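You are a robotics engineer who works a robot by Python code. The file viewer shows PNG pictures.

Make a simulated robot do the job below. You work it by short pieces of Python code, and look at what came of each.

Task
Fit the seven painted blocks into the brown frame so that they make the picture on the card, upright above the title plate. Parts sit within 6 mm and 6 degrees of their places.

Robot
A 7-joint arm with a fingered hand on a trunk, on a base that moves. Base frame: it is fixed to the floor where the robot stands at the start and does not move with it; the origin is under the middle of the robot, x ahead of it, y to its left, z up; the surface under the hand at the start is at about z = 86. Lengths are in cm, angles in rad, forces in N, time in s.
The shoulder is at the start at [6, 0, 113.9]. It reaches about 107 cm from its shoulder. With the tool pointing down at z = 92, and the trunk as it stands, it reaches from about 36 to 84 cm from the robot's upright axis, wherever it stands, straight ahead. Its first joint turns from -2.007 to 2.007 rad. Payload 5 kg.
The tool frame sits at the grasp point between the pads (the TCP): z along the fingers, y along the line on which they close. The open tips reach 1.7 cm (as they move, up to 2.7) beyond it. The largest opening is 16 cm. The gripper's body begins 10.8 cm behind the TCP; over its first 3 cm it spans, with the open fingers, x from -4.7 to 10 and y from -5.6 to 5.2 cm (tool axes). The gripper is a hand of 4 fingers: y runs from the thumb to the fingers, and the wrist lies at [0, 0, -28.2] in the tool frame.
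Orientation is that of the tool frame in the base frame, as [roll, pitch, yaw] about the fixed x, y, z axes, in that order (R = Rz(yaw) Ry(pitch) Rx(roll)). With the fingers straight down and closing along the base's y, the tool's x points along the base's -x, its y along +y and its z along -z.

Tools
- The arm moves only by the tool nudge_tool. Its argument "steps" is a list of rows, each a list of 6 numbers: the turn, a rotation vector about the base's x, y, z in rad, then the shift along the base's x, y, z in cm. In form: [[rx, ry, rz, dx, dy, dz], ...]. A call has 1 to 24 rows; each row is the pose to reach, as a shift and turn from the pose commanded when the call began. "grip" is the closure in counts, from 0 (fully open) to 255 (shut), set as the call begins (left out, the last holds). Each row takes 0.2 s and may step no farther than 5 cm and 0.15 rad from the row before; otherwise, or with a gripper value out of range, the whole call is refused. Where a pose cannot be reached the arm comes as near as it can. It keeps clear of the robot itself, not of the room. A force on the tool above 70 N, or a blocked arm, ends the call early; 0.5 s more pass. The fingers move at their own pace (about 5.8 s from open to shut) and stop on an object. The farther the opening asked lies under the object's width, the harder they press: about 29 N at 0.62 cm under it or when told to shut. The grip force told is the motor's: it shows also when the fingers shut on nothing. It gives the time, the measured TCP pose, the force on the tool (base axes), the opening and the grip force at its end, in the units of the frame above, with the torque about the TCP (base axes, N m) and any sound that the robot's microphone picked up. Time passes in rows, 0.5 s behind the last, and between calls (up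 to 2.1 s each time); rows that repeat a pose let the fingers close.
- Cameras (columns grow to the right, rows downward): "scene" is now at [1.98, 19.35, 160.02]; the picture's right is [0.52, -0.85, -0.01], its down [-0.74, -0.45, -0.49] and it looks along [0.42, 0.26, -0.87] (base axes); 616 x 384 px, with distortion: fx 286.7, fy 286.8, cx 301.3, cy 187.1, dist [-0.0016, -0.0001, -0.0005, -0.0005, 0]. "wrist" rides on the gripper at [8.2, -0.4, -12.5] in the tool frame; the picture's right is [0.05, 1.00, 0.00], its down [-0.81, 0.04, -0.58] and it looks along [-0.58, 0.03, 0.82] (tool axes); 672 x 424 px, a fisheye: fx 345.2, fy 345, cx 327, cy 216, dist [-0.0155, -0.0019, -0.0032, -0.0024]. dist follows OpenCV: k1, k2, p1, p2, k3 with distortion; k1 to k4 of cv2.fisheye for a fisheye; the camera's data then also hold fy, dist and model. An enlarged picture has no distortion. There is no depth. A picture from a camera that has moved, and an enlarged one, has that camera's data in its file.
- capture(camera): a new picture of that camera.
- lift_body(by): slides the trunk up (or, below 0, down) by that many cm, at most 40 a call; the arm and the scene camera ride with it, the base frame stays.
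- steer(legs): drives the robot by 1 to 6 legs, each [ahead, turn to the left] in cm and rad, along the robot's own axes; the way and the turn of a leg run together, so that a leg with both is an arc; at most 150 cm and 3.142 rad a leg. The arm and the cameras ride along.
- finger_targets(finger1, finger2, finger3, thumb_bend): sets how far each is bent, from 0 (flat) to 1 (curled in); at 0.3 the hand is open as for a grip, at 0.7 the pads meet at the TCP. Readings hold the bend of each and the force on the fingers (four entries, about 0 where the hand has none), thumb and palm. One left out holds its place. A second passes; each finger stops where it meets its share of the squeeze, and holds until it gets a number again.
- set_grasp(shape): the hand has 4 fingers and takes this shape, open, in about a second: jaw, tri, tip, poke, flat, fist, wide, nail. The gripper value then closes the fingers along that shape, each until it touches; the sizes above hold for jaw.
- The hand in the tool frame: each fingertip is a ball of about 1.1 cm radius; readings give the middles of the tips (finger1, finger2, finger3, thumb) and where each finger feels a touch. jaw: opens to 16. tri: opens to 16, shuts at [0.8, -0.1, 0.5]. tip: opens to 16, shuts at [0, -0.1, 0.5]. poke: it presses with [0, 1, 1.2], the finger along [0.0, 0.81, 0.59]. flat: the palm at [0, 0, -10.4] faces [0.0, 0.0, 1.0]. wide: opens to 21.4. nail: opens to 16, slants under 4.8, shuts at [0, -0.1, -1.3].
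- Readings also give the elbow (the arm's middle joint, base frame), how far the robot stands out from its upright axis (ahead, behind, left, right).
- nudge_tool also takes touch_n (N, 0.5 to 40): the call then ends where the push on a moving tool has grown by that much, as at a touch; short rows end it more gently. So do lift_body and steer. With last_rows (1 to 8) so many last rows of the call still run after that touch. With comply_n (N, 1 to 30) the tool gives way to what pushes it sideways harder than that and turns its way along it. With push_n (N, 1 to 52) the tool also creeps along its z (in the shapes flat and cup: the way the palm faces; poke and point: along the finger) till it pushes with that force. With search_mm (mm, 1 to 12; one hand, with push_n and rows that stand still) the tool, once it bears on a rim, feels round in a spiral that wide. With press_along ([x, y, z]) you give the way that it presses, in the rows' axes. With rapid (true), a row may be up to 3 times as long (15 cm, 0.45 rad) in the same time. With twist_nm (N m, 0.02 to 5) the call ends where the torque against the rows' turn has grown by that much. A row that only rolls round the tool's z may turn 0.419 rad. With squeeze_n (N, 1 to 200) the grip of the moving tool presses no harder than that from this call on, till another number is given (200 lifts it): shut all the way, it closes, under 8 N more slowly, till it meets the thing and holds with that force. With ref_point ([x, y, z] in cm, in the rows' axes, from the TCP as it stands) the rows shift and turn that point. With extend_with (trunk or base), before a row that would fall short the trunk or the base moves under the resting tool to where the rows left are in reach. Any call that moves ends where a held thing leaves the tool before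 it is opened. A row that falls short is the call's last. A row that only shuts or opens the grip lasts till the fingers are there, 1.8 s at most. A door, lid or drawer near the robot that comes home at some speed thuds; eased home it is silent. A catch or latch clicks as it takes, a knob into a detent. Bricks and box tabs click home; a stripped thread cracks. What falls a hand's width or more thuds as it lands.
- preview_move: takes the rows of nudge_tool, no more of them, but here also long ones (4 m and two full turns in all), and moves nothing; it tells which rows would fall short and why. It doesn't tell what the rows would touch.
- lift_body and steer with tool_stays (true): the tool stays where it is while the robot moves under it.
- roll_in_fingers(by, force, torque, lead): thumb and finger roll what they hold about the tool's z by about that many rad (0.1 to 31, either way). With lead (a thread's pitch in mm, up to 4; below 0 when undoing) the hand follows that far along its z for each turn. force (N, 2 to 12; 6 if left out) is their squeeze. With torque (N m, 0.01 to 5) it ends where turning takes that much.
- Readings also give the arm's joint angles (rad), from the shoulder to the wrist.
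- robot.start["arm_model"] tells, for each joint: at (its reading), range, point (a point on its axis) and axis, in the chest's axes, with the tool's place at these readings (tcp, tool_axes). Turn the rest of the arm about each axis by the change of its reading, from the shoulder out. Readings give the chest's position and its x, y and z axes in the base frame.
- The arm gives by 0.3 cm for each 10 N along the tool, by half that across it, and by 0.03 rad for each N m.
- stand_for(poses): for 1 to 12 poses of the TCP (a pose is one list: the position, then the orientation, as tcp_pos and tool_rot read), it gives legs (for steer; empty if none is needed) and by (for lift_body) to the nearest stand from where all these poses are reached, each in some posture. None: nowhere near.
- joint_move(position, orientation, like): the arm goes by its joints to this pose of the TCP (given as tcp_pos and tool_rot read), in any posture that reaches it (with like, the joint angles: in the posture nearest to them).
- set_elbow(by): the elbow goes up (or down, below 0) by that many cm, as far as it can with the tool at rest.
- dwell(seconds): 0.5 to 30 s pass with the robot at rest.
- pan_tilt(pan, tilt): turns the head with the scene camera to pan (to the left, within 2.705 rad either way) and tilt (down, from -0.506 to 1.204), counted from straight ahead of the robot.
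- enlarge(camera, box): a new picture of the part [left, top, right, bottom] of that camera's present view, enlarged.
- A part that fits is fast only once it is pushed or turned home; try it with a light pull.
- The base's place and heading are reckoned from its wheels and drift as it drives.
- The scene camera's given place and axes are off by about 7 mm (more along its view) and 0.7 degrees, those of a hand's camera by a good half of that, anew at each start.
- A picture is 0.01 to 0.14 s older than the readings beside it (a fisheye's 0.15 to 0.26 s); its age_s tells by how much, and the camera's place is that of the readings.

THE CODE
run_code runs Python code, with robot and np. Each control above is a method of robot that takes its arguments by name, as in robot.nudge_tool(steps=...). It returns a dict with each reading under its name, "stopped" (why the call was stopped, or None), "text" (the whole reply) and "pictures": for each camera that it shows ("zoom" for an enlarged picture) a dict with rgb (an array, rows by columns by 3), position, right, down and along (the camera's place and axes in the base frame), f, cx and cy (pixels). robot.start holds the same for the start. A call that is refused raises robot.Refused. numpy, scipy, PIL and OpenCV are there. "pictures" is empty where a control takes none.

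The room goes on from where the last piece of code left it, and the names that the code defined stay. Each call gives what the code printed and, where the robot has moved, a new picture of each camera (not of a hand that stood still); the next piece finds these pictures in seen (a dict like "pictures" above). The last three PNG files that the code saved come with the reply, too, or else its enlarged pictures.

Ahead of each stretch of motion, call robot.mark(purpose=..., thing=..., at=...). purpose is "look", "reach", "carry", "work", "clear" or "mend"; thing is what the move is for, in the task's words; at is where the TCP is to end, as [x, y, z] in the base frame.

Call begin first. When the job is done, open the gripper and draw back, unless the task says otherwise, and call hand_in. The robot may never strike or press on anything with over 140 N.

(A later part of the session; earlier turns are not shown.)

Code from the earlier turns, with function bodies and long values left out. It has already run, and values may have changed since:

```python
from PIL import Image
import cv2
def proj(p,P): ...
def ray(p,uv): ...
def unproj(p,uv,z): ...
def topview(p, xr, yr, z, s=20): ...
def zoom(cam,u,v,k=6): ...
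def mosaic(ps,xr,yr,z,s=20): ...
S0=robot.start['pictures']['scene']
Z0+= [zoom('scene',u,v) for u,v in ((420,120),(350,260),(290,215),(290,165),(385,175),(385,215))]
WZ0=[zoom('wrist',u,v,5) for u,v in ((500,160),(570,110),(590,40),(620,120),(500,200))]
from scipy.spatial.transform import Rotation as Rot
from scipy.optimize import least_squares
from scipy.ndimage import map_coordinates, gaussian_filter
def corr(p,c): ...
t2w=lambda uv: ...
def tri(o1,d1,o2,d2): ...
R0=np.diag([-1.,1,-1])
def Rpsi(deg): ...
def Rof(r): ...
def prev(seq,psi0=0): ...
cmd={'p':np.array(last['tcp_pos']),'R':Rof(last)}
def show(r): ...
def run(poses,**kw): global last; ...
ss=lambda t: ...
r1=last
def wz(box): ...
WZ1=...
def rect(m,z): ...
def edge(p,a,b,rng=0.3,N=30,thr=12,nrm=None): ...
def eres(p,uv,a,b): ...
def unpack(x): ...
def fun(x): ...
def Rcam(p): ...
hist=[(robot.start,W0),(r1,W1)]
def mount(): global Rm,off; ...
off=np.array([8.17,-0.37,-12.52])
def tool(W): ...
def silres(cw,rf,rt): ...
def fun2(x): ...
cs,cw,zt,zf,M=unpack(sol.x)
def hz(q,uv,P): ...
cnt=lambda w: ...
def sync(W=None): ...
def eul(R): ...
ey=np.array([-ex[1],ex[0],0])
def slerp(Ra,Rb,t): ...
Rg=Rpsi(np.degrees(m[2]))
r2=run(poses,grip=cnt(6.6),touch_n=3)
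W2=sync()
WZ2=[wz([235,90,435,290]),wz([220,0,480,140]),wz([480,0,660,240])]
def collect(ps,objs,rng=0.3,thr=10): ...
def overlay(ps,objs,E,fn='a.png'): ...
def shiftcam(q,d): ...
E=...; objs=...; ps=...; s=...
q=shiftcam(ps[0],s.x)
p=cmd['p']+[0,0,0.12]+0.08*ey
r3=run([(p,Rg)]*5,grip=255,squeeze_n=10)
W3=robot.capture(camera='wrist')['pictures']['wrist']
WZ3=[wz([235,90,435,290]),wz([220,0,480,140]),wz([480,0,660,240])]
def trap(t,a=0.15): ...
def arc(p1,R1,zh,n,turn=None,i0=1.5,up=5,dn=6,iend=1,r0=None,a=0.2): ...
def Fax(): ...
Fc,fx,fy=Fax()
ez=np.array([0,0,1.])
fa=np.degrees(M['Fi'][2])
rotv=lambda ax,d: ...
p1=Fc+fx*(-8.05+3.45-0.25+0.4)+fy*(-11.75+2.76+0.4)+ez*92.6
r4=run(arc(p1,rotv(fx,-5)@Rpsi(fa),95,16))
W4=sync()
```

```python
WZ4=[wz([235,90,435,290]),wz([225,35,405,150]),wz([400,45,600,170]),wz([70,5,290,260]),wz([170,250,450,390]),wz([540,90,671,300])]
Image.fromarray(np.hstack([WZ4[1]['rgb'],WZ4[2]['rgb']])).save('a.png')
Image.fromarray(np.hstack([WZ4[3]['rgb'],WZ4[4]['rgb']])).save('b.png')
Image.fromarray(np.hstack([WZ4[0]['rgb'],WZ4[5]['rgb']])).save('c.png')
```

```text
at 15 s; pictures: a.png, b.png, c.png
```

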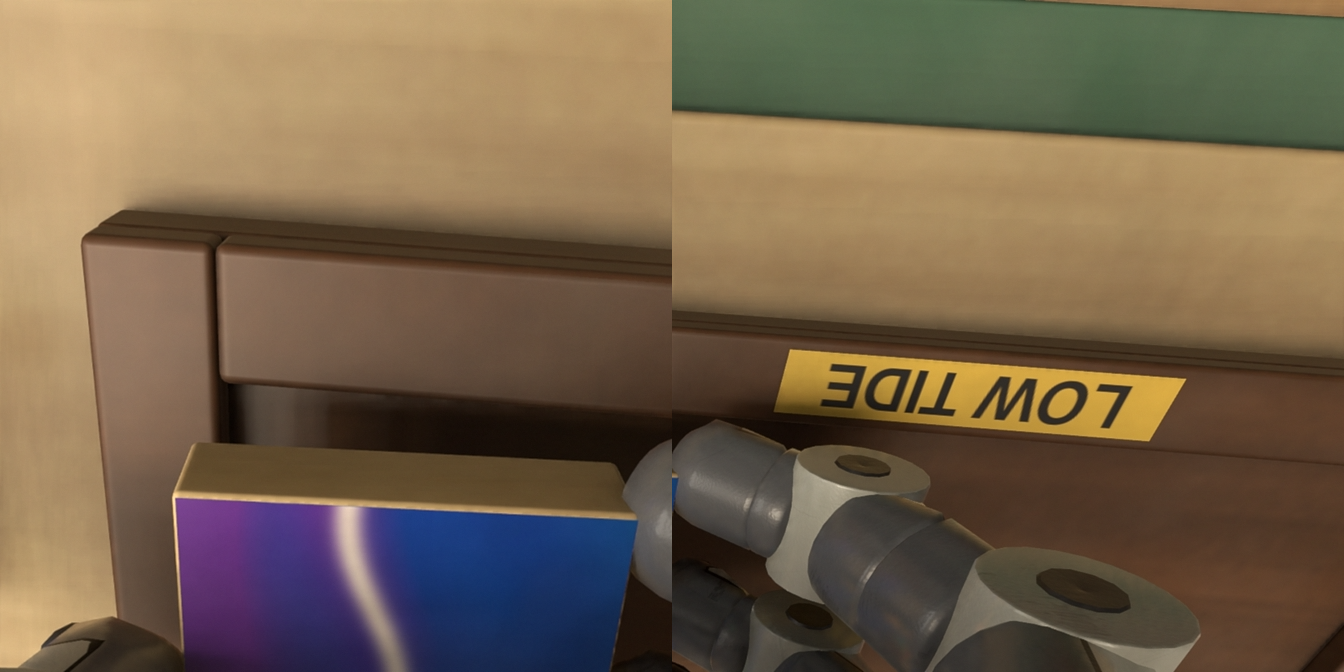

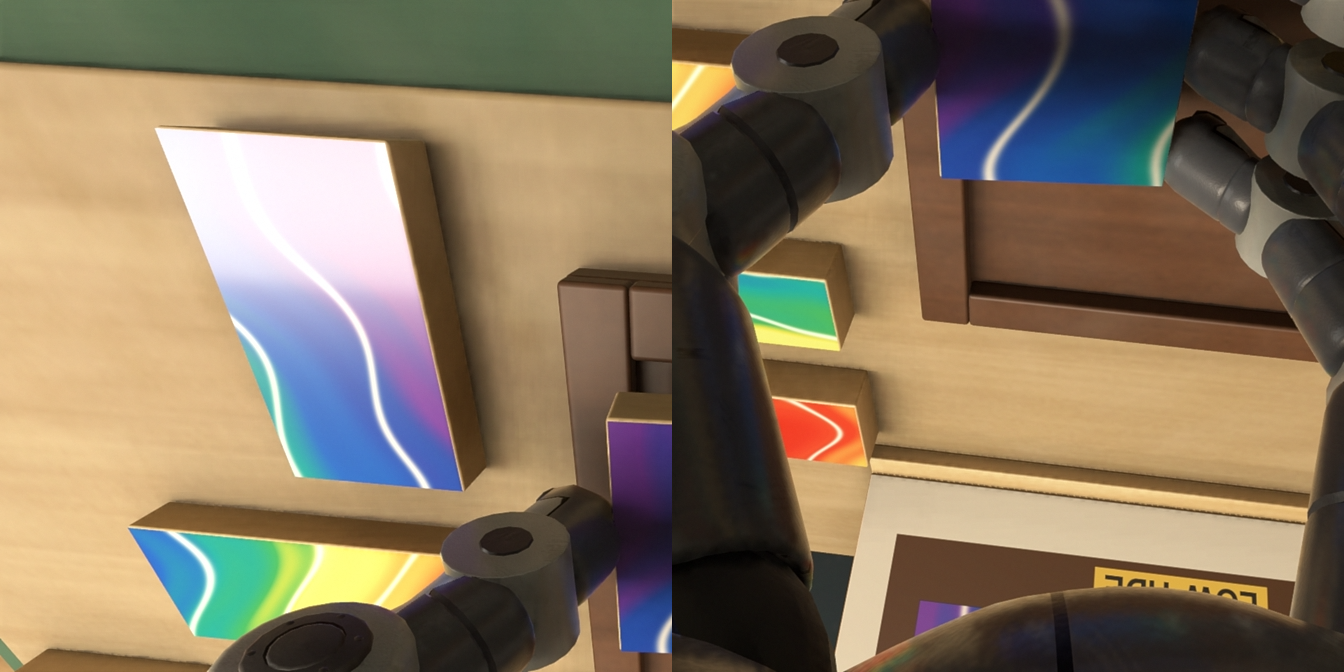

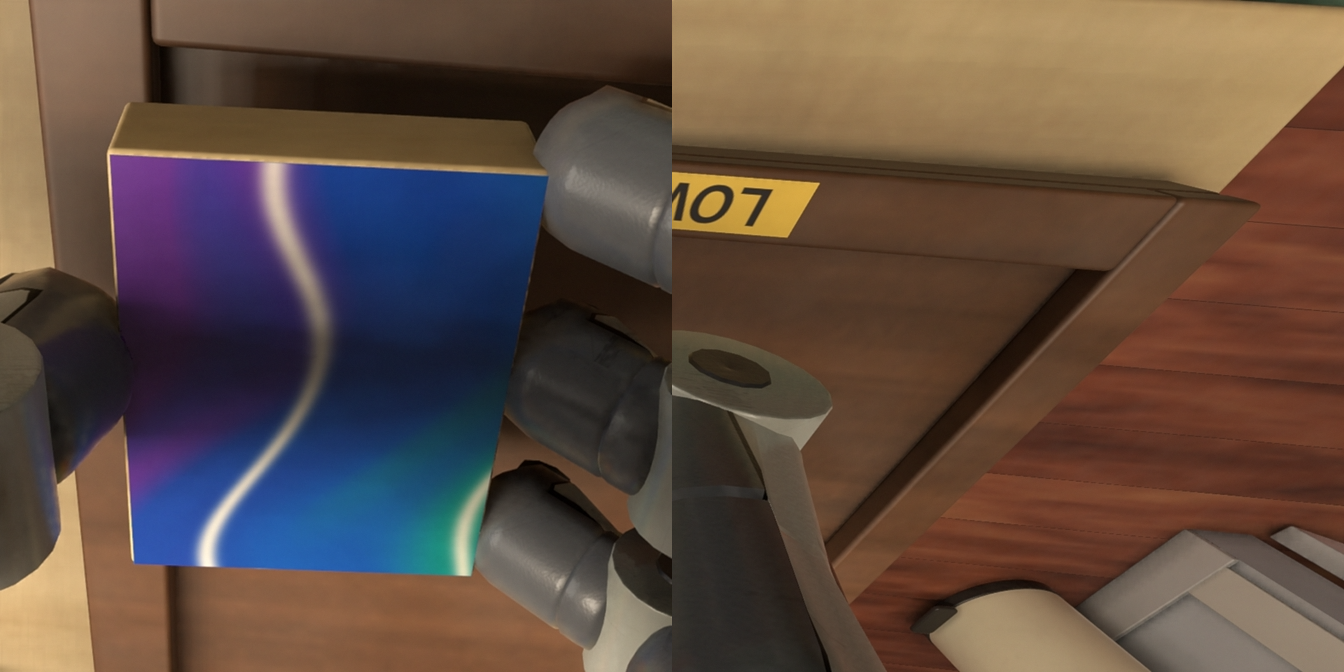

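```python
print(mount());TH=1.8;RB=0.1
BL='ARQDCEP'
G={'cw':cw.copy(),'zt':np.array([zt]),'F':np.array([36.04,43.28,np.radians(6.08)]),'Fd':np.array([16.1,23.5,1.68,zf,zf-0.8]),'T':np.array([-8.9,0,1.3,7.96])}
for k in BL: G['p'+k]=M[k][:3].copy();G['s'+k]=M[k][3:].copy()
def brect(G,k): return rect(np.r_[G[k],G['s'+k[1]]],G['zt'][0] if k[0]=='p' else G['Fd'][4]+TH)
def feat(G,k,i,cam):
    # returns a,b and outward offset handling for rounded frame edges
    if k[0] in 'pf': P=brect(G,k);return P[i],P[(i+1)%4]
    Lx,Ly,wr,zf_,zl=G['Fd'];F=G['F']
    if k=='T':
        c,s_=np.cos(F[2]),np.sin(F[2]);T=G['T']
        P=rect([F[0]+c*T[0]-s_*T[1],F[1]+s_*T[0]+c*T[1],F[2],T[2],T[3]],zf_+0.02);return P[i],P[(i+1)%4]
    if k=='S': P=rect([*F,Lx+2*wr,Ly],zf_-RB);return P[i],P[(i+1)%4]
    P=rect([*F,Lx+2*wr,Ly+2*wr] if k=='O' else [*F,Lx,Ly],zf_);a,b=P[i],P[(i+1)%4];d=(b-a)/np.linalg.norm(b-a)
    n=np.array([-d[1],d[0],0])*(1 if k=='O' else -1)   # face normal
    if (cam-a)@n>0:
        if k=='I': o=ez*(zl-zf_);return a+o,b+o
        o=ez*(G['zt'][0]-TH-zf_+RB)-n*RB;sg=n-ez
    else: o=-ez*RB-n*RB;sg=n+ez
    m=np.cross(d,a+o-cam);m/=np.linalg.norm(m);o=o+m*np.sign(m@sg)*RB
    return a+o,b+o
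def boxof(G,k):
    P=brect(G,k);return P.mean(0)-ez*TH/2,rotv(ez,np.degrees(G[k][2])),np.r_[G['s'+k[1]],TH]/2
def hitbox(o,D,L,box,mg=0.05):
    c,R,h=box;oo=(o-c)@R;DD=D@R;h=h+mg
    t1=(-h-oo)/DD;t2=(h-oo)/DD;tn=np.minimum(t1,t2).max(1);tf=np.maximum(t1,t2).min(1)
    return (tn<tf)&(tn<L-0.2)&(tf>0)
def hand_hit(q,D,tips):
    R=Rcam(q)@Rm.T;Dt=D@R;o=off+Rm@G['cw'][:3];hit=np.zeros(len(D),bool)
    for i,t in enumerate(tips):
        sg=np.sign(t[1]);y=abs(t[1]);pts=np.array([[t[0],sg*y,t[2]],[t[0],sg*(y+1.5),-1.5],[t[0],sg*(4.8+0.55*y),-5.6],[t[0],sg*4,-11]])
        for (a,b),r in zip(zip(pts[:-1],pts[1:]),(1.4,1.8,1.9)):
            for s_ in np.linspace(0,1,6):
                hit|=np.linalg.norm(np.cross(Dt,a+(b-a)*s_-o),axis=1)<r+(0.25 if i==3 else 0)
    return hit
V={}
def vcam(G,v,p): 
    return shiftcam(corr(p,G['cw']) if V[v]['w'] else p,G['v'+v])
def addview(v,ps,objs,r=None,d=None,held=None):
    V[v]=dict(ps=ps,objs=objs,w=r is not None,r=r,held=held,E=[],man=[]);G['v'+v]=np.zeros(6) if d is None else np.array(d,float)
def detect(v,rng):
    vw=V[v];E=[]
    for j,p in enumerate(vw['ps']):
        if 'g' not in p: p['g']=gaussian_filter(p['rgb'].astype(float),(0.8,0.8,0))
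        q=vcam(G,v,p);o=q['position']
        for k in vw['objs']:
            for i in range(4):
                a,b=feat(G,k,i,o);t=np.linspace(0,1,81);P=a+(b-a)*t[:,None];D=P-o;L=np.linalg.norm(D,axis=1);D=D/L[:,None]
                ok=D@q['along']>0.15;u=proj(q,P);h,w=q['rgb'].shape[:2];ok&=(u[:,0]>5)&(u[:,0]<w-5)&(u[:,1]>5)&(u[:,1]<h-5)
                if ok.sum()<5: continue
                if vw['w']: ok&=~hand_hit(q,D,vw['r']['fingertips'])
                if vw['held'] is not None:
                    c,R,hh=vw['held'];Rc=Rcam(q);ok&=~hitbox(o,D,L+1,(o+Rc@c,Rc@R,hh),0.15)
                for kk in vw['objs']:
                    if kk[0] in 'pf' and kk!=k: ok&=~hitbox(o,D,L+(0 if k[0] in 'pf' else 3),boxof(G,kk),0.0 if k[0] in 'pf' else 0.15)
                idx=np.flatnonzero(ok)
                for seg in np.split(idx,np.flatnonzero(np.diff(idx)>1)+1):
                    if len(seg)<4 or np.linalg.norm(u[seg[0]]-u[seg[-1]])<25: continue
                    uv=edge(q,P[seg[0]],P[seg[-1]],rng if k!='I' else min(rng,0.15),N=16,thr=8 if k!='I' else 3)
                    if len(uv)>=10: E.append((j,k,i,uv))
    vw['E']=E
def vres(G,v):
    vw=V[v];qs=[vcam(G,v,p) for p in vw['ps']];out=[]
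    for j,k,i,uv in vw['E']+vw['man']:
        e=eres(qs[j],uv,*feat(G,k,i,qs[j]['position']));h=len(e)//2
        out.append([e[:h].mean(),e[h:].mean()])
    return np.array(out).reshape(-1,2)
def solve(views,keys):
    keys=list(keys)+['v'+v for v in views];sz=np.cumsum([0]+[len(G[k]) for k in keys]);G0={k:G[k].copy() for k in G}
    def up(x): 
        H=dict(G0);H.update({k:x[sz[i]:sz[i+1]] for i,k in enumerate(keys)});return H
    x0=np.concatenate([G[k] for k in keys])
    def f(x):
        H=up(x);res=[(x-x0)/3]
        for v in views:
            w=np.array([{'I':0.04,'O':0.025}.get(e[1],0.015) for e in V[v]['E']+V[v]['man']])*V[v].get('k',1)
            e=(vres(H,v)/w[:,None]).ravel();res.append(np.sign(e)*np.sqrt(4*np.log1p(e*e/4)))
            res.append(H['v'+v]/(np.array([.08]*3+[.0025]*3) if V[v]['w'] else np.array([.7]*3+[.01]*3)))
        if 'cw' in keys: res+=[H['cw'][:3]/0.25,H['cw'][3:]/0.005,silres(H['cw'],1.0,1.2)]
        return np.concatenate(res)
    s=least_squares(f,x0,x_scale='jac',max_nfev=15);G.update({k:v.copy() for k,v in up(s.x).items()});return s.cost
def report(v,lim=0.0):
    e=vres(G,v);print(v,G['v'+v][:3],np.degrees(G['v'+v][3:]),'n',len(e),'med',np.median(np.abs(e)).round(3),[(x[0],x[1],x[2],*map(float,y.round(2))) for x,y in zip(V[v]['E']+V[v]['man'],e) if np.abs(y).max()>lim])
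def fit_held(ps,k,c,R,rngs=(0.35,0.12)):
    # c,R: top-centre and axes of the block in the (corrected) camera frame
    qs=[dict(p,position=np.zeros(3),right=np.eye(3)[0],down=np.eye(3)[1],along=np.eye(3)[2]) for p in ps]
    P0=rect([0,0,0,*G['s'+k]],0);x=np.zeros(6)
    def cams(x):
        RR=R@Rot.from_rotvec(x[3:]).as_matrix();cc=c+R@x[:3]
        return [dict(q,position=-RR.T@cc,right=RR[0],down=RR[1],along=RR[2]) for q in qs],cc,RR
    for rng in rngs:
        E=collect(cams(x)[0],{k:P0},rng)
        def f(x):
            cs_=cams(x)[0];e=np.concatenate([eres(cs_[j],uv,P0[i],P0[(i+1)%4])/0.015 for j,_,i,uv in E])
            return np.r_[np.sign(e)*np.sqrt(np.log1p(e*e))*0.35,x[3:5]/0.01,x[2]/0.1]
        x=least_squares(f,x).x
    cs_,cc,RR=cams(x);print('held',x[:3],np.degrees(x[3:]),[(i,len(uv),round(float(np.median(eres(cs_[j],uv,P0[i],P0[(i+1)%4]))),3)) for j,_,i,uv in E])
    return (cc-RR[:,2]*TH/2,RR,np.r_[G['s'+k],TH]/2),(cs_,{k:P0},E)
def tool2cam(c,R):
    Rt=Rm@Rot.from_rotvec(G['cw'][3:]).as_matrix();o=off+Rm@G['cw'][:3]
    return Rt.T@(c-o),Rt.T@R
HQ,ov=fit_held(WZ4[:1],'Q',*tool2cam(np.array([-0.25,-0.06,0.12]),R0.T))
allp=['p'+k for k in BL];FR=['O','I','T']
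q=corr(S0,cs);d=np.r_[q['position']-S0['position'],Rot.from_matrix(Rcam(q)@Rcam(S0).T).as_rotvec()]
addview('S0',Z0,allp+FR,d=d);V['S0']['k']=2.5
addview('0',WZ0,allp+FR,robot.start);V['0']['k']=2.5
addview('1',WZ1[:4],allp+FR,r1);addview('2',WZ2,allp,r2,d=[-.11,.13,-.13,0,0,0])
addview('4',WZ4,[k for k in allp if k!='pQ']+FR,r4,held=HQ,d=[-.1,0,-.05,0,0,0])
V['4']['man']=[(1,'S',1,np.array([[215.3,260],[219,370]])),(5,'S',3,np.array([[498,206],[443,264.]]))]
import time;t0=time.time()
for rng in (0.3,0.12):
    for v in V: detect(v,rng)
    print(solve(list(V),['cw','zt','F','Fd','T']+allp+['s'+k for k in BL]),time.time()-t0)
for k in G:
    if k[0]!='v': print(k,G[k])
for v in V: report(v,0.05)
```

```text
[[  8.122  -0.342 -12.622]
 [  8.115  -0.321 -12.466]
 [  8.072  -0.54  -12.635]
 [  8.126  -0.392 -12.376]
 [  7.956  -0.425 -12.624]]
held [ 0.095  0.011 -0.065] [-0.133  0.019  0.098] [(0, 30, -0.0), (1, 19, 0.005), (2, 30, -0.001), (3, 22, 0.006)]
108.89144352973473 24.922343969345093
120.67218323708128 48.77368903160095
cw [-0.235 -0.061  0.169 -0.009  0.     0.005]
zt [89.083]
F [36.398 43.516  0.101]
Fd [16.283 23.864  1.646 89.363 88.587]
T [-8.9    0.039  1.307  8.019]
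pA [69.397 18.649  0.143]
sA [13.423  4.828]
pR [58.037 23.145  0.1  ]
sR [ 5.431 10.889]
pQ [59.897  9.799  0.101]
sQ [6.805 5.435]
pD [49.089 22.279  0.104]
sD [ 4.336 10.609]
pC [50.447  8.83   0.103]
sC [5.626 7.826]
pE [40.252 20.373  0.099]
sE [ 5.069 12.295]
pP [30.475 22.886  0.101]
sP [8.82  5.456]
S0 [1.362 0.571 0.061] [-0.24   0.376  0.127] n 135 med 0.012 [(1, 'I', 2, -0.05, 0.01), (3, 'I', 0, 0.06, 0.07), (4, 'I', 0, 0.05, 0.06), (11, 'I', 2, 0.0, -0.07), (13, 'pQ', 2, -0.05, -0.05), (13, 'I', 0, 0.06, 0.05)]
0 [-0.027 -0.044 -0.021] [0.036 0.041 0.005] n 61 med 0.014 [(0, 'pD', 2, 0.07, 0.08), (1, 'pP', 1, -0.01, 0.05), (1, 'O', 0, -0.06, -0.07), (2, 'pP', 1, -0.0, 0.05), (2, 'I', 2, -0.01, -0.14), (3, 'pP', 1, 0.02, 0.05), (3, 'O', 0, -0.06, -0.05)]
1 [ 0.037 -0.002  0.072] [-0.05  -0.109 -0.126] n 27 med 0.004 []
2 [-0.009  0.109 -0.037] [-0.012 -0.076  0.052] n 22 med 0.005 []
4 [-0.019 -0.07  -0.014] [ 0.172 -0.002 -0.044] n 42 med 0.009 [(0, 'I', 1, -0.08, -0.07), (0, 'I', 1, -0.17, -0.17), (1, 'I', 1, -0.16, -0.16), (2, 'I', 2, -0.07, -0.07), (3, 'I', 1, -0.15, -0.16), (4, 'I', 0, 0.06, 0.06), (4, 'I', 1, -0.07, -0.07), (1, 'S', 1, 0.18, 0.18)]
at 15 s; pictures: none, as the robot has not moved
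```

```python
def vshow(v,js,fn='a.png',sc=1):
    ims=[]
    for j in js:
        q=vcam(G,v,V[v]['ps'][j]);im=q['rgb'].copy()
        if sc!=1: im=cv2.resize(im,None,fx=sc,fy=sc,interpolation=cv2.INTER_CUBIC)
        T=lambda u:tuple(int(x) for x in np.clip(((u+.5)*sc-.5)*8,-1e5,1e5))
        for k in V[v]['objs']:
            for i in range(4):
                a,b=feat(G,k,i,q['position']);P=a+(b-a)*np.linspace(0,1,int(np.linalg.norm(b-a)*3)+1)[:,None]
                P=P[(P-q['position'])@q['along']>1]
                for u in proj(q,P): cv2.circle(im,T(u),6,(0,255,255),-1,cv2.LINE_AA,3)
        for jj,k,i,uv in V[v]['E']+V[v]['man']:
            if jj==j:
                for u in uv: cv2.circle(im,T(u),8,(255,0,255),-1,cv2.LINE_AA,3)
        ims.append(im)
    Image.fromarray(np.hstack(ims)).save(fn)
vshow('4',[1,4]);vshow('4',[2,5],'b.png');vshow('S0',[1],'c.png',2)
```

```text
at 15 s; pictures: a.png, b.png, c.png
```

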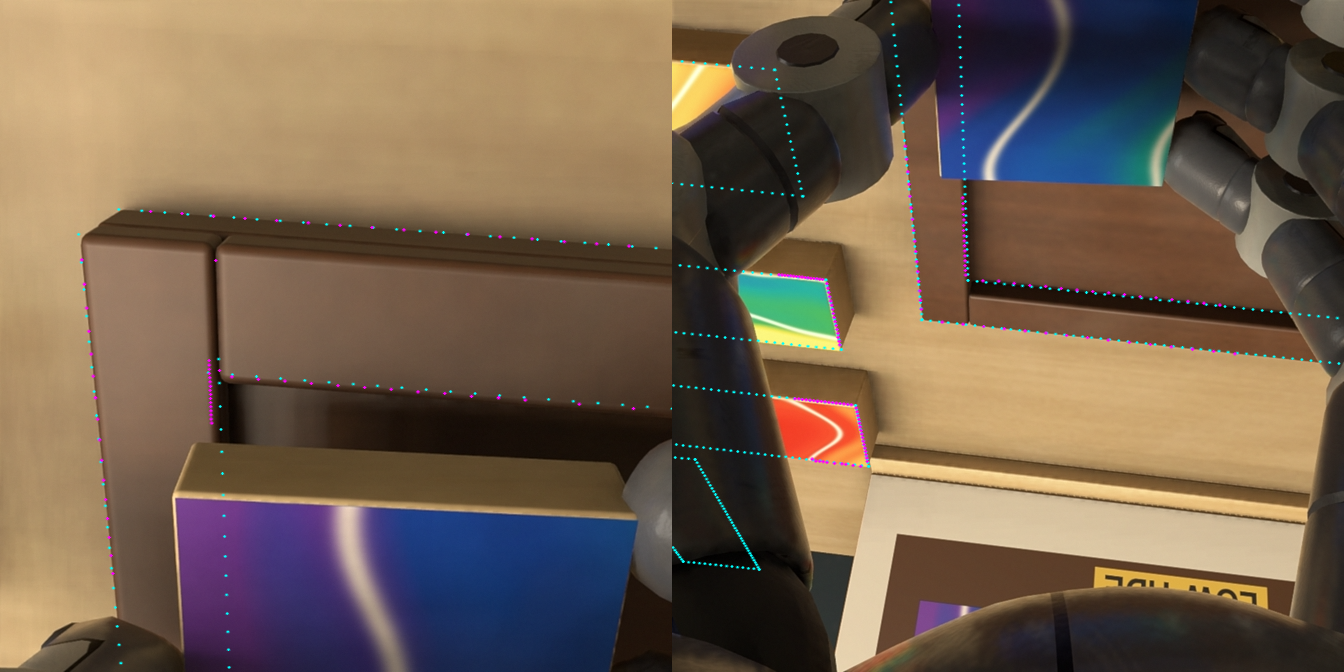

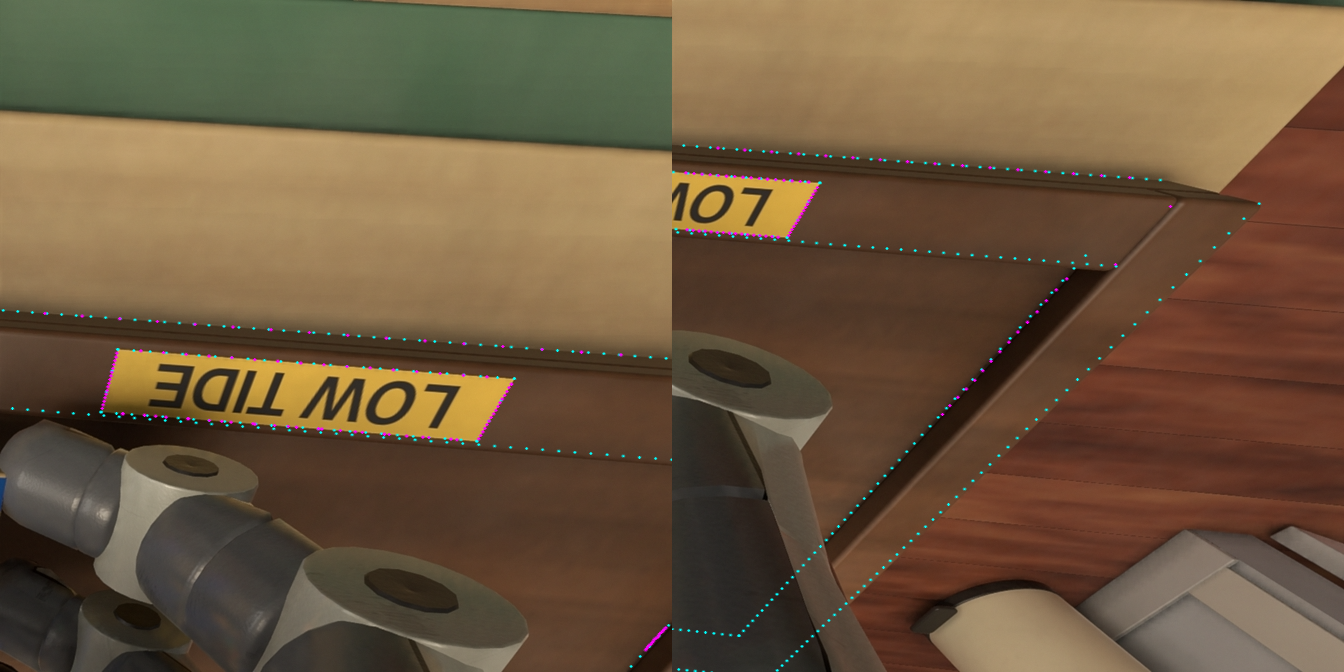

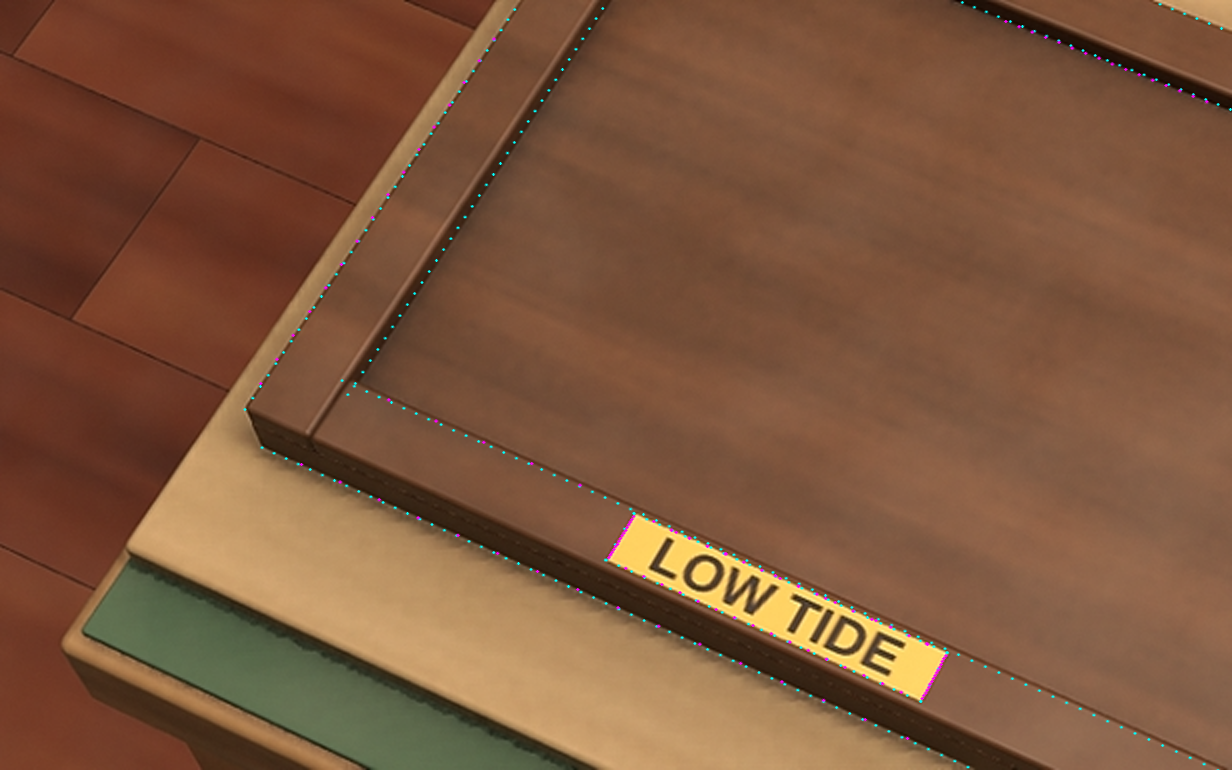

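```python
RB=0.15;G['Fd'][:3]=[15.98,23.56,1.8]
_detect=detect
def detect(v,rng):
    _detect(v,rng);keep=[]
    for e in V[v]['E']:
        if e[1]=='I':
            o=vcam(G,v,V[v]['ps'][0])['position'];P=rect([*G['F'],*G['Fd'][:2]],G['Fd'][3]);a,b=P[e[2]],P[(e[2]+1)%4];d=(b-a)/np.linalg.norm(b-a)
            if (o-a)@np.array([d[1],-d[0],0])/(o-a)[2]<0.4: continue
        keep.append(e)
    V[v]['E']=keep
WZ4.append(wz([235,50,315,130]))
for v in V: detect(v,0.12)
print(solve(list(V),['cw','zt','F','Fd','T']+allp+['s'+k for k in BL]))
for k in G:
    if k[0]!='v': print(k,G[k])
for v in V: report(v,0.05)
vshow('4',[6],'a.png',1.5)
```

```text
75.34754913234579
cw [-0.227 -0.056  0.169 -0.009 -0.     0.005]
zt [89.099]
F [36.401 43.527  0.1  ]
Fd [16.034 23.649  1.782 89.384 88.622]
T [-8.912 -0.031  1.303  7.981]
pA [69.37  18.648  0.143]
sA [13.408  4.828]
pR [58.018 23.138  0.101]
sR [ 5.426 10.88 ]
pQ [59.883  9.8    0.101]
sQ [6.8   5.433]
pD [49.08  22.273  0.104]
sD [ 4.34  10.602]
pC [50.438  8.83   0.103]
sC [5.624 7.824]
pE [40.248 20.363  0.099]
sE [ 5.071 12.292]
pP [30.473 22.875  0.101]
sP [8.811 5.453]
S0 [1.385 0.551 0.037] [-0.242  0.381  0.147] n 127 med 0.011 [(13, 'pQ', 2, -0.05, -0.05), (14, 'pQ', 2, -0.05, -0.05)]
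0 [-0.021 -0.04  -0.013] [0.056 0.034 0.018] n 57 med 0.013 [(0, 'pD', 2, 0.08, 0.08), (1, 'pP', 1, -0.01, 0.06), (1, 'O', 0, -0.05, -0.06), (3, 'pP', 1, 0.02, 0.05)]
1 [ 0.033 -0.007  0.081] [-0.024 -0.096 -0.117] n 26 med 0.005 [(1, 'O', 0, 0.07, 0.01)]
2 [-0.017  0.105 -0.027] [ 0.006 -0.068  0.058] n 22 med 0.005 []
4 [-0.014 -0.066 -0.041] [ 0.097 -0.017 -0.064] n 34 med 0.005 []
at 15 s; pictures: a.png
```

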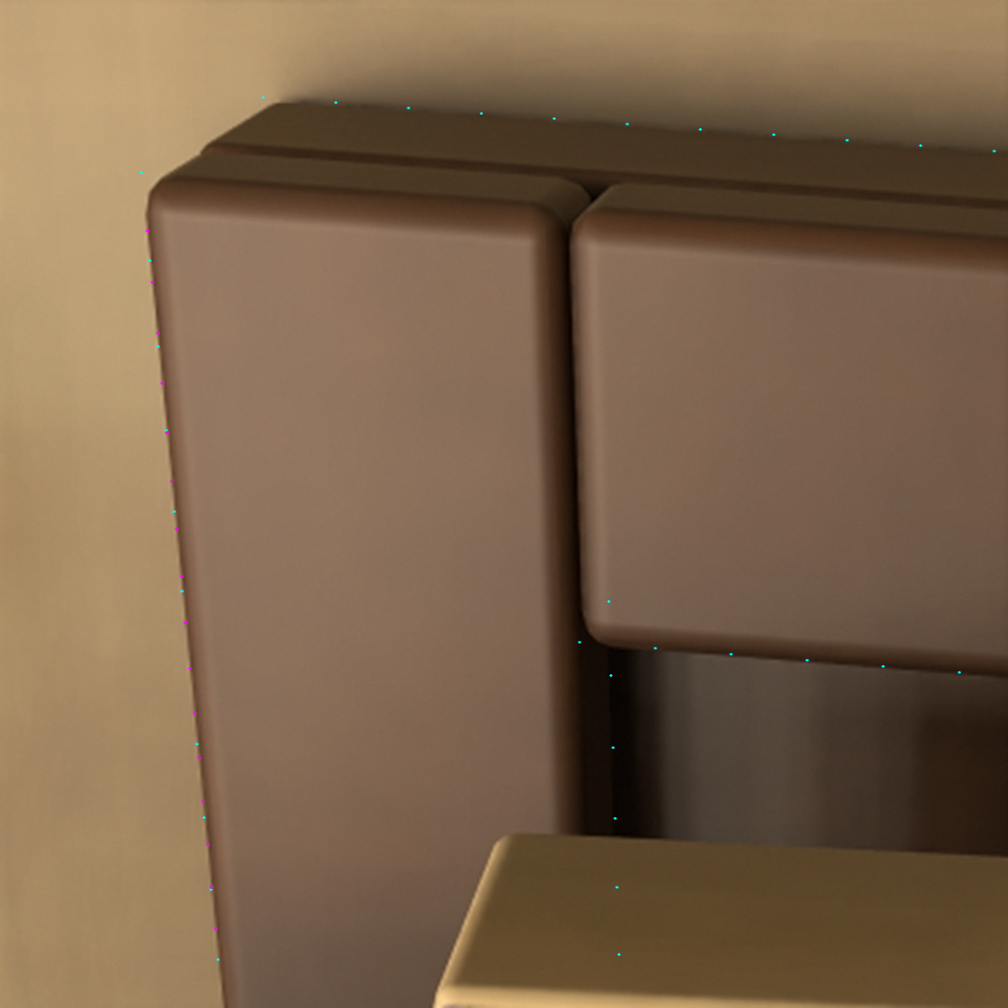

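```python
SZ={'Q':(6.87,5.50),'P':(8.85,5.50),'A':(13.40,4.85),'R':(5.43,10.88),'D':(4.37,10.64),'C':(5.65,7.86),'E':(5.08,12.33)}
def toolv(v):
    q=vcam(G,v,V[v]['ps'][0]);Rc=Rcam(q);R=Rc@(Rm@Rot.from_rotvec(G['cw'][3:]).as_matrix()).T
    return q['position']-R@(off+Rm@G['cw'][:3]),R
def heldw(v):
    q=vcam(G,v,V[v]['ps'][0]);Rc=Rcam(q);c,R,h=V[v]['held'];return q['position']+Rc@c,Rc@R
def Fax():
    a=G['F'][2];return np.array([*G['F'][:2],0]),np.array([np.cos(a),np.sin(a),0]),np.array([-np.sin(a),np.cos(a),0]),np.degrees(a)
def state(v,k):
    Fc,fx,fy,fa=Fax();c,R=heldw(v);P=c+rect([0,0,0,*SZ[k]],-TH/2)@R.T;tp,tR=toolv(v)
    print('tool',tp,eul(tR),'block eul',Rot.from_matrix(rotv(ez,-fa)@R).as_euler('xyz',degrees=True),'in tool',tR.T@(c-tp))
    print('bottom corners (fx,fy,z-rim)',np.stack([(P-Fc)@fx,(P-Fc)@fy,P[:,2]-G['Fd'][3]],1).round(2).tolist(),'walls',G['Fd'][:2]/2)
def target(v,u,w,rot,z):
    Fc,fx,fy,fa=Fax();c,R=heldw(v);tp,tR=toolv(v);dR=rotv(ez,fa+rot)@R.T
    p=Fc+u*fx+w*fy+dR@(tp-c);p[2]=z;cmd['p'],cmd['R']=tp,tR
    return p,dR@tR
def down(p1,R1,zs,nl):
    p0=cmd['p'].copy();out=[]
    for i,z in enumerate(zs):
        s=ss((i+1)/nl);p=p0+(p1-p0)*s;p[2]=z;out.append((p,slerp(cmd['R'],R1,s)))
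    return out
state('4','Q')
Lx,Ly=G['Fd'][:2]
p1,R1=target('4',-Lx/2+SZ['Q'][0]/2+0.06,-Ly/2+SZ['Q'][1]/2+0.06,0,91.25);print(p1,eul(R1))
r5=run(down(p1,R1,[92.5,92.25,92.0,91.75,91.55,91.42,91.32,91.25],4),touch_n=3)
WZ5=[wz([235,90,435,290]),wz([225,35,405,150]),wz([400,45,600,170]),wz([70,5,290,260]),wz([170,250,450,390])]
def look_held(v,ps,k,Hprev,objs,r):
    H,ov=fit_held(ps[:1],k,Hprev[0]+Hprev[1][:,2]*TH/2,Hprev[1])
    addview(v,ps,objs,r,held=H)
    for rng in (0.35,0.12): detect(v,rng);solve([v],[])
    report(v,0.05);state(v,k);hist.append((r,ps[0]));return H
objs=[k for k in allp if k!='pQ']+FR
HQ=look_held('5',WZ5,'Q',HQ,objs,r5);vshow('5',[0,1])
```

```text
tool [32.663 34.226 92.687] [-5.074 -0.293  5.97 ] block eul [-5.11  -0.36  -0.014] in tool [-0.364 -0.037  1.159]
bottom corners (fx,fy,z-rim) [[-0.83, -6.36, 1.03], [-0.84, -11.84, 1.52], [-7.71, -11.84, 1.48], [-7.7, -6.36, 0.99]] walls [ 8.017 11.825]
[32.433 34.106 91.25 ] [0.037 0.042 5.989]
t 16.5 stop None | tcp [32.3  34.03 91.18] eul [0.263 0.172 5.821] F [1.0, -0.3, -1.3] w 5.13 ff 9.7 [3.2, 3.1, 3.1, 0.0, 9.5, 0.0]
  tips [[3.0, 3.62, 0.55], [0.04, 3.61, 0.67], [-3.04, 3.53, 0.62], [0.0, -3.76, 0.4]] z [90.656 90.527 90.567 90.763] q [-0.661, 0.34, 0.304, 2.199, -0.367, 0.714, -0.761]
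held [-0.049 -0.022  0.084] [-0.045  0.379 -0.009] [(0, 30, 0.001), (1, 19, -0.002), (2, 30, -0.0), (3, 21, -0.005)]
5 [0.004 0.075 0.17 ] [ 0.069 -0.045 -0.064] n 25 med 0.008 []
tool [32.441 34.084 91.343] [0.358 0.067 5.862] block eul [ 0.275  0.406 -0.135] in tool [-0.309 -0.06   1.075]
bottom corners (fx,fy,z-rim) [[-1.14, -6.31, -0.03], [-1.15, -11.81, -0.05], [-8.02, -11.79, -0.01], [-8.01, -6.29, 0.02]] walls [ 8.017 11.825]
at 17 s; pictures: scene, wrist, a.png
```

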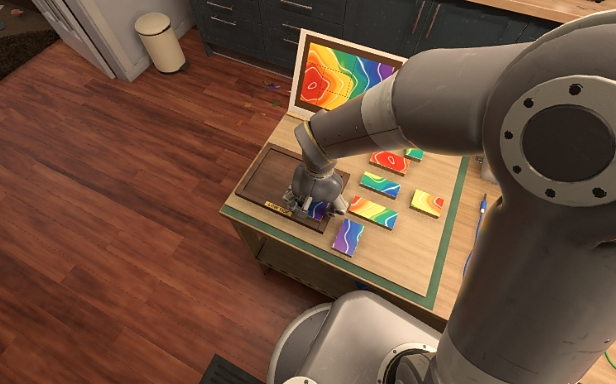

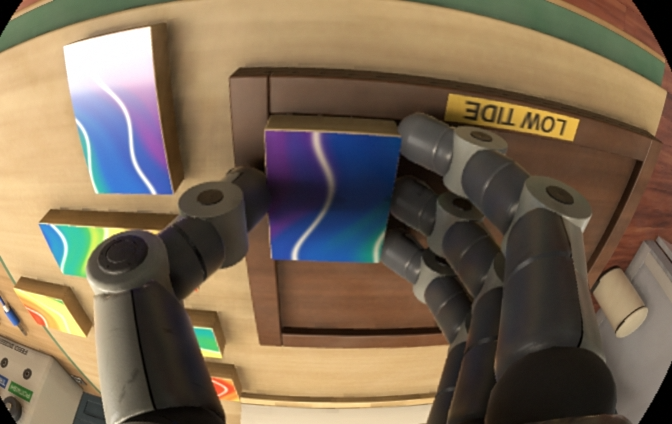

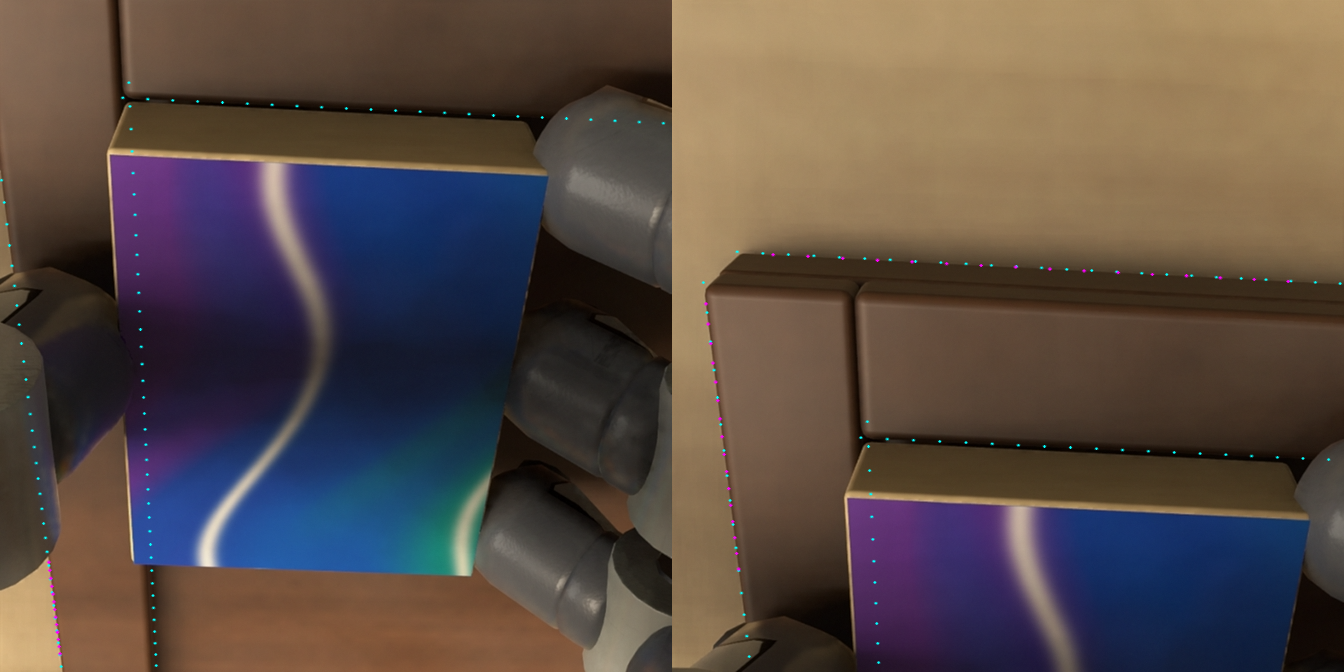

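```python
cmd['p'],cmd['R']=toolv('5');p0=cmd['p'].copy();Fc,fx,fy,fa=Fax()
r=run([(p0+0.02*fx+0.02*fy-ez*d,cmd['R']) for d in (0.05,0.1,0.15)],touch_n=2.5)
print(r.get('touch'))
robot.mark(purpose='clear',thing='small blue painted block',at=[p0[0],p0[1],95])
r6=run([(cmd['p'],cmd['R'])],grip=cnt(6.5))
WZ6=[wz([235,90,435,290]),wz([225,35,405,150]),wz([400,45,600,170]),wz([70,5,290,260]),wz([170,250,450,390])]
def seat(k,u,w,rot):
    Fc,fx,fy,fa=Fax();c=Fc+u*fx+w*fy;G['f'+k]=np.array([c[0],c[1],np.radians(fa+rot)])
def inframe(k):
    Fc,fx,fy,fa=Fax();P=rect([*G['f'+k],*SZ[k]],0)
    print(k,'rot',round(np.degrees(G['f'+k][2])-fa,2),np.stack([(P-Fc)@fx,(P-Fc)@fy],1).round(2).tolist())
seat('Q',-Lx/2+SZ['Q'][0]/2+0.06,-Ly/2+SZ['Q'][1]/2+0.06,0);objs=objs+['fQ']
def look(v,ps,objs,r,keys=(),rngs=(0.35,0.12)):
    addview(v,ps,list(objs),r)
    for rng in rngs: detect(v,rng);solve([v],keys)
    report(v,0.05);hist.append((r,ps[0]));cmd['p'],cmd['R']=toolv(v);print('tool',cmd['p'],eul(cmd['R']))
look('6',WZ6,objs,r6,['fQ']);inframe('Q');vshow('6',[0,1])
```

```text
t 17.8 stop stopped in row 3: the force on the tool changed by as much as was asked; the commanded pose now lies on the row's line, as far along as the tool got | tcp [32.43 34.15 90.96] eul [0.149 0.172 5.821] F [0.3, -0.9, 0.8] w 5.12 ff 10.5 [3.8, 3.1, 3.1, 0.0, 10.3, 0.0]
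  tips [[3.0, 3.62, 0.55], [0.04, 3.61, 0.67], [-3.04, 3.53, 0.62], [0.0, -3.76, 0.4]] z [90.428 90.299 90.34  90.55 ] q [-0.663, 0.346, 0.302, 2.194, -0.368, 0.716, -0.759]
[[3.11, 2.78, 0.75], [0.07, 2.75, 0.58], [-2.99, 2.68, 0.61], [-0.02, -2.89, 0.54]]
t 18.9 stop None | tcp [32.38 34.12 91.08] eul [0.263 0.172 5.821] F [-0.2, 0.4, 0.3] w 6.64 ff 0.1 [0.3, 0.1, 0.1, 0.1, 0.0, 0.0]
  tips [[2.99, 4.48, 0.65], [0.0, 4.24, 0.58], [-3.02, 4.13, 0.58], [-0.03, -4.61, 0.39]] z [90.46  90.519 90.51  90.669] q [-0.663, 0.344, 0.304, 2.197, -0.367, 0.712, -0.759]
6 [0.13  0.025 0.116] [ 0.062 -0.096 -0.005] n 39 med 0.008 [(4, 'pD', 0, -0.05, -0.05)]
tool [32.454 34.079 91.178] [0.383 0.076 5.862]
Q rot -0.37 [[-1.03, -6.31], [-1.07, -11.81], [-7.94, -11.76], [-7.9, -6.26]]
at 19 s; pictures: scene, wrist, a.png
```

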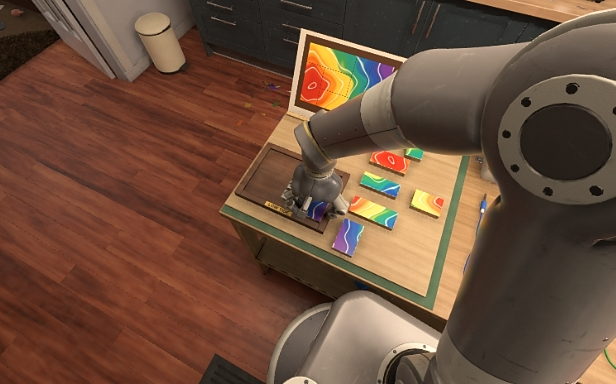

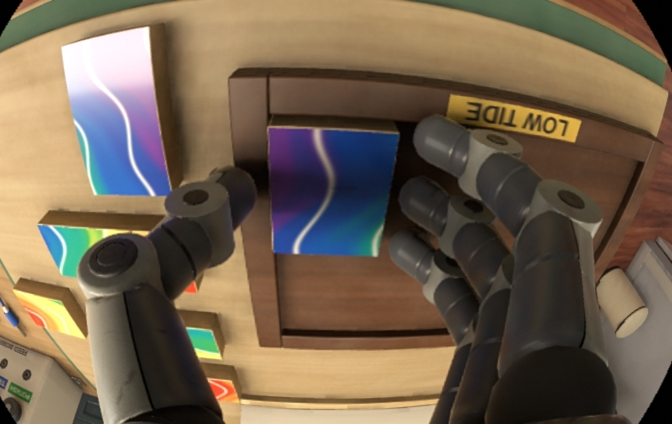

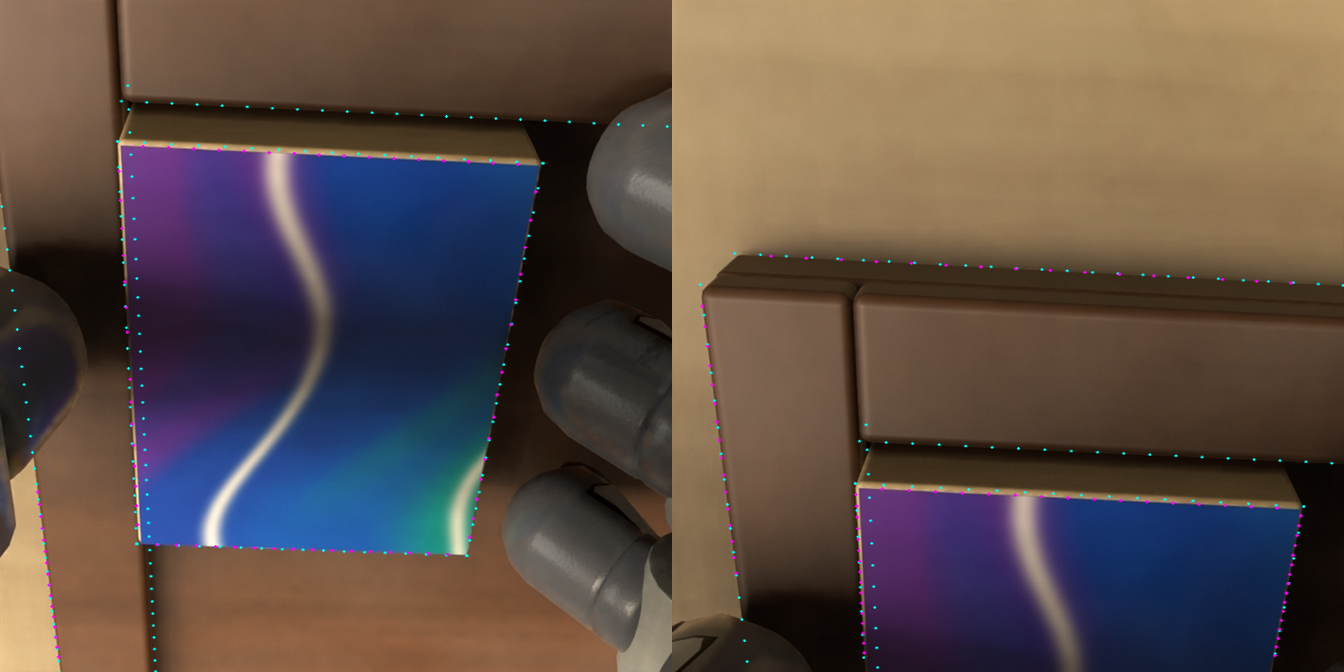

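```python
TH=1.73;G['zs']=np.array([90.35])
def brect(G,k): return rect(np.r_[G[k],G['s'+k[1]]],G['zt'][0] if k[0]=='p' else G['zs'][0])
def pp(poses): 
    for p,R in poses: print(p.round(2),eul(R).round(1))
def gpose(k,psi,z=89.37):
    m=G['p'+k];return np.array([m[0],m[1],z]),Rpsi(np.degrees(m[2])+psi)
def shots(): return [wz([205,50,465,310]),wz([200,0,470,130]),wz([440,10,660,230]),wz([20,10,260,250]),wz([170,240,470,400])]
p1,R1=gpose('P',0)
poses=arc(p1,R1,94,12,i0=1.3,up=4,dn=6,iend=2.7)
robot.mark(purpose='reach',thing='purple painted block',at=list(p1))
r7=run(poses,grip=cnt(6.9))
look('7',shots(),objs,r7,['fQ','zs']);print(p1,eul(R1),G['zs']);inframe('Q');vshow('7',[0,2])
```

```text
t 21.6 stop None | tcp [30.37 22.95 89.24] eul [ 0.034 -0.115  5.878] F [0.5, -0.4, -0.3] w 6.8 ff 0.2 [0.1, 0.0, 0.0, 0.1, 0.1, 0.1]
  tips [[2.99, 4.48, 0.65], [-0.06, 4.57, 0.6], [-3.04, 4.38, 0.6], [0.0, -4.72, 0.47]] z [88.587 88.643 88.649 88.767] q [-0.513, 0.204, 0.284, 2.487, -0.286, 0.525, -0.88]
7 [0.018 0.04  0.156] [0.177 0.053 0.048] n 33 med 0.014 [(2, 'pP', 2, -0.07, -0.07), (4, 'pA', 2, -0.05, -0.04), (4, 'pD', 0, -0.07, -0.04)]
tool [30.467 22.911 89.473] [ 0.223 -0.169  5.98 ]
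[30.473 22.875 89.37 ] [0.    0.    5.814] [90.35]
Q rot -0.37 [[-1.03, -6.31], [-1.07, -11.81], [-7.94, -11.76], [-7.9, -6.26]]
at 22 s; pictures: scene, wrist, a.png
```

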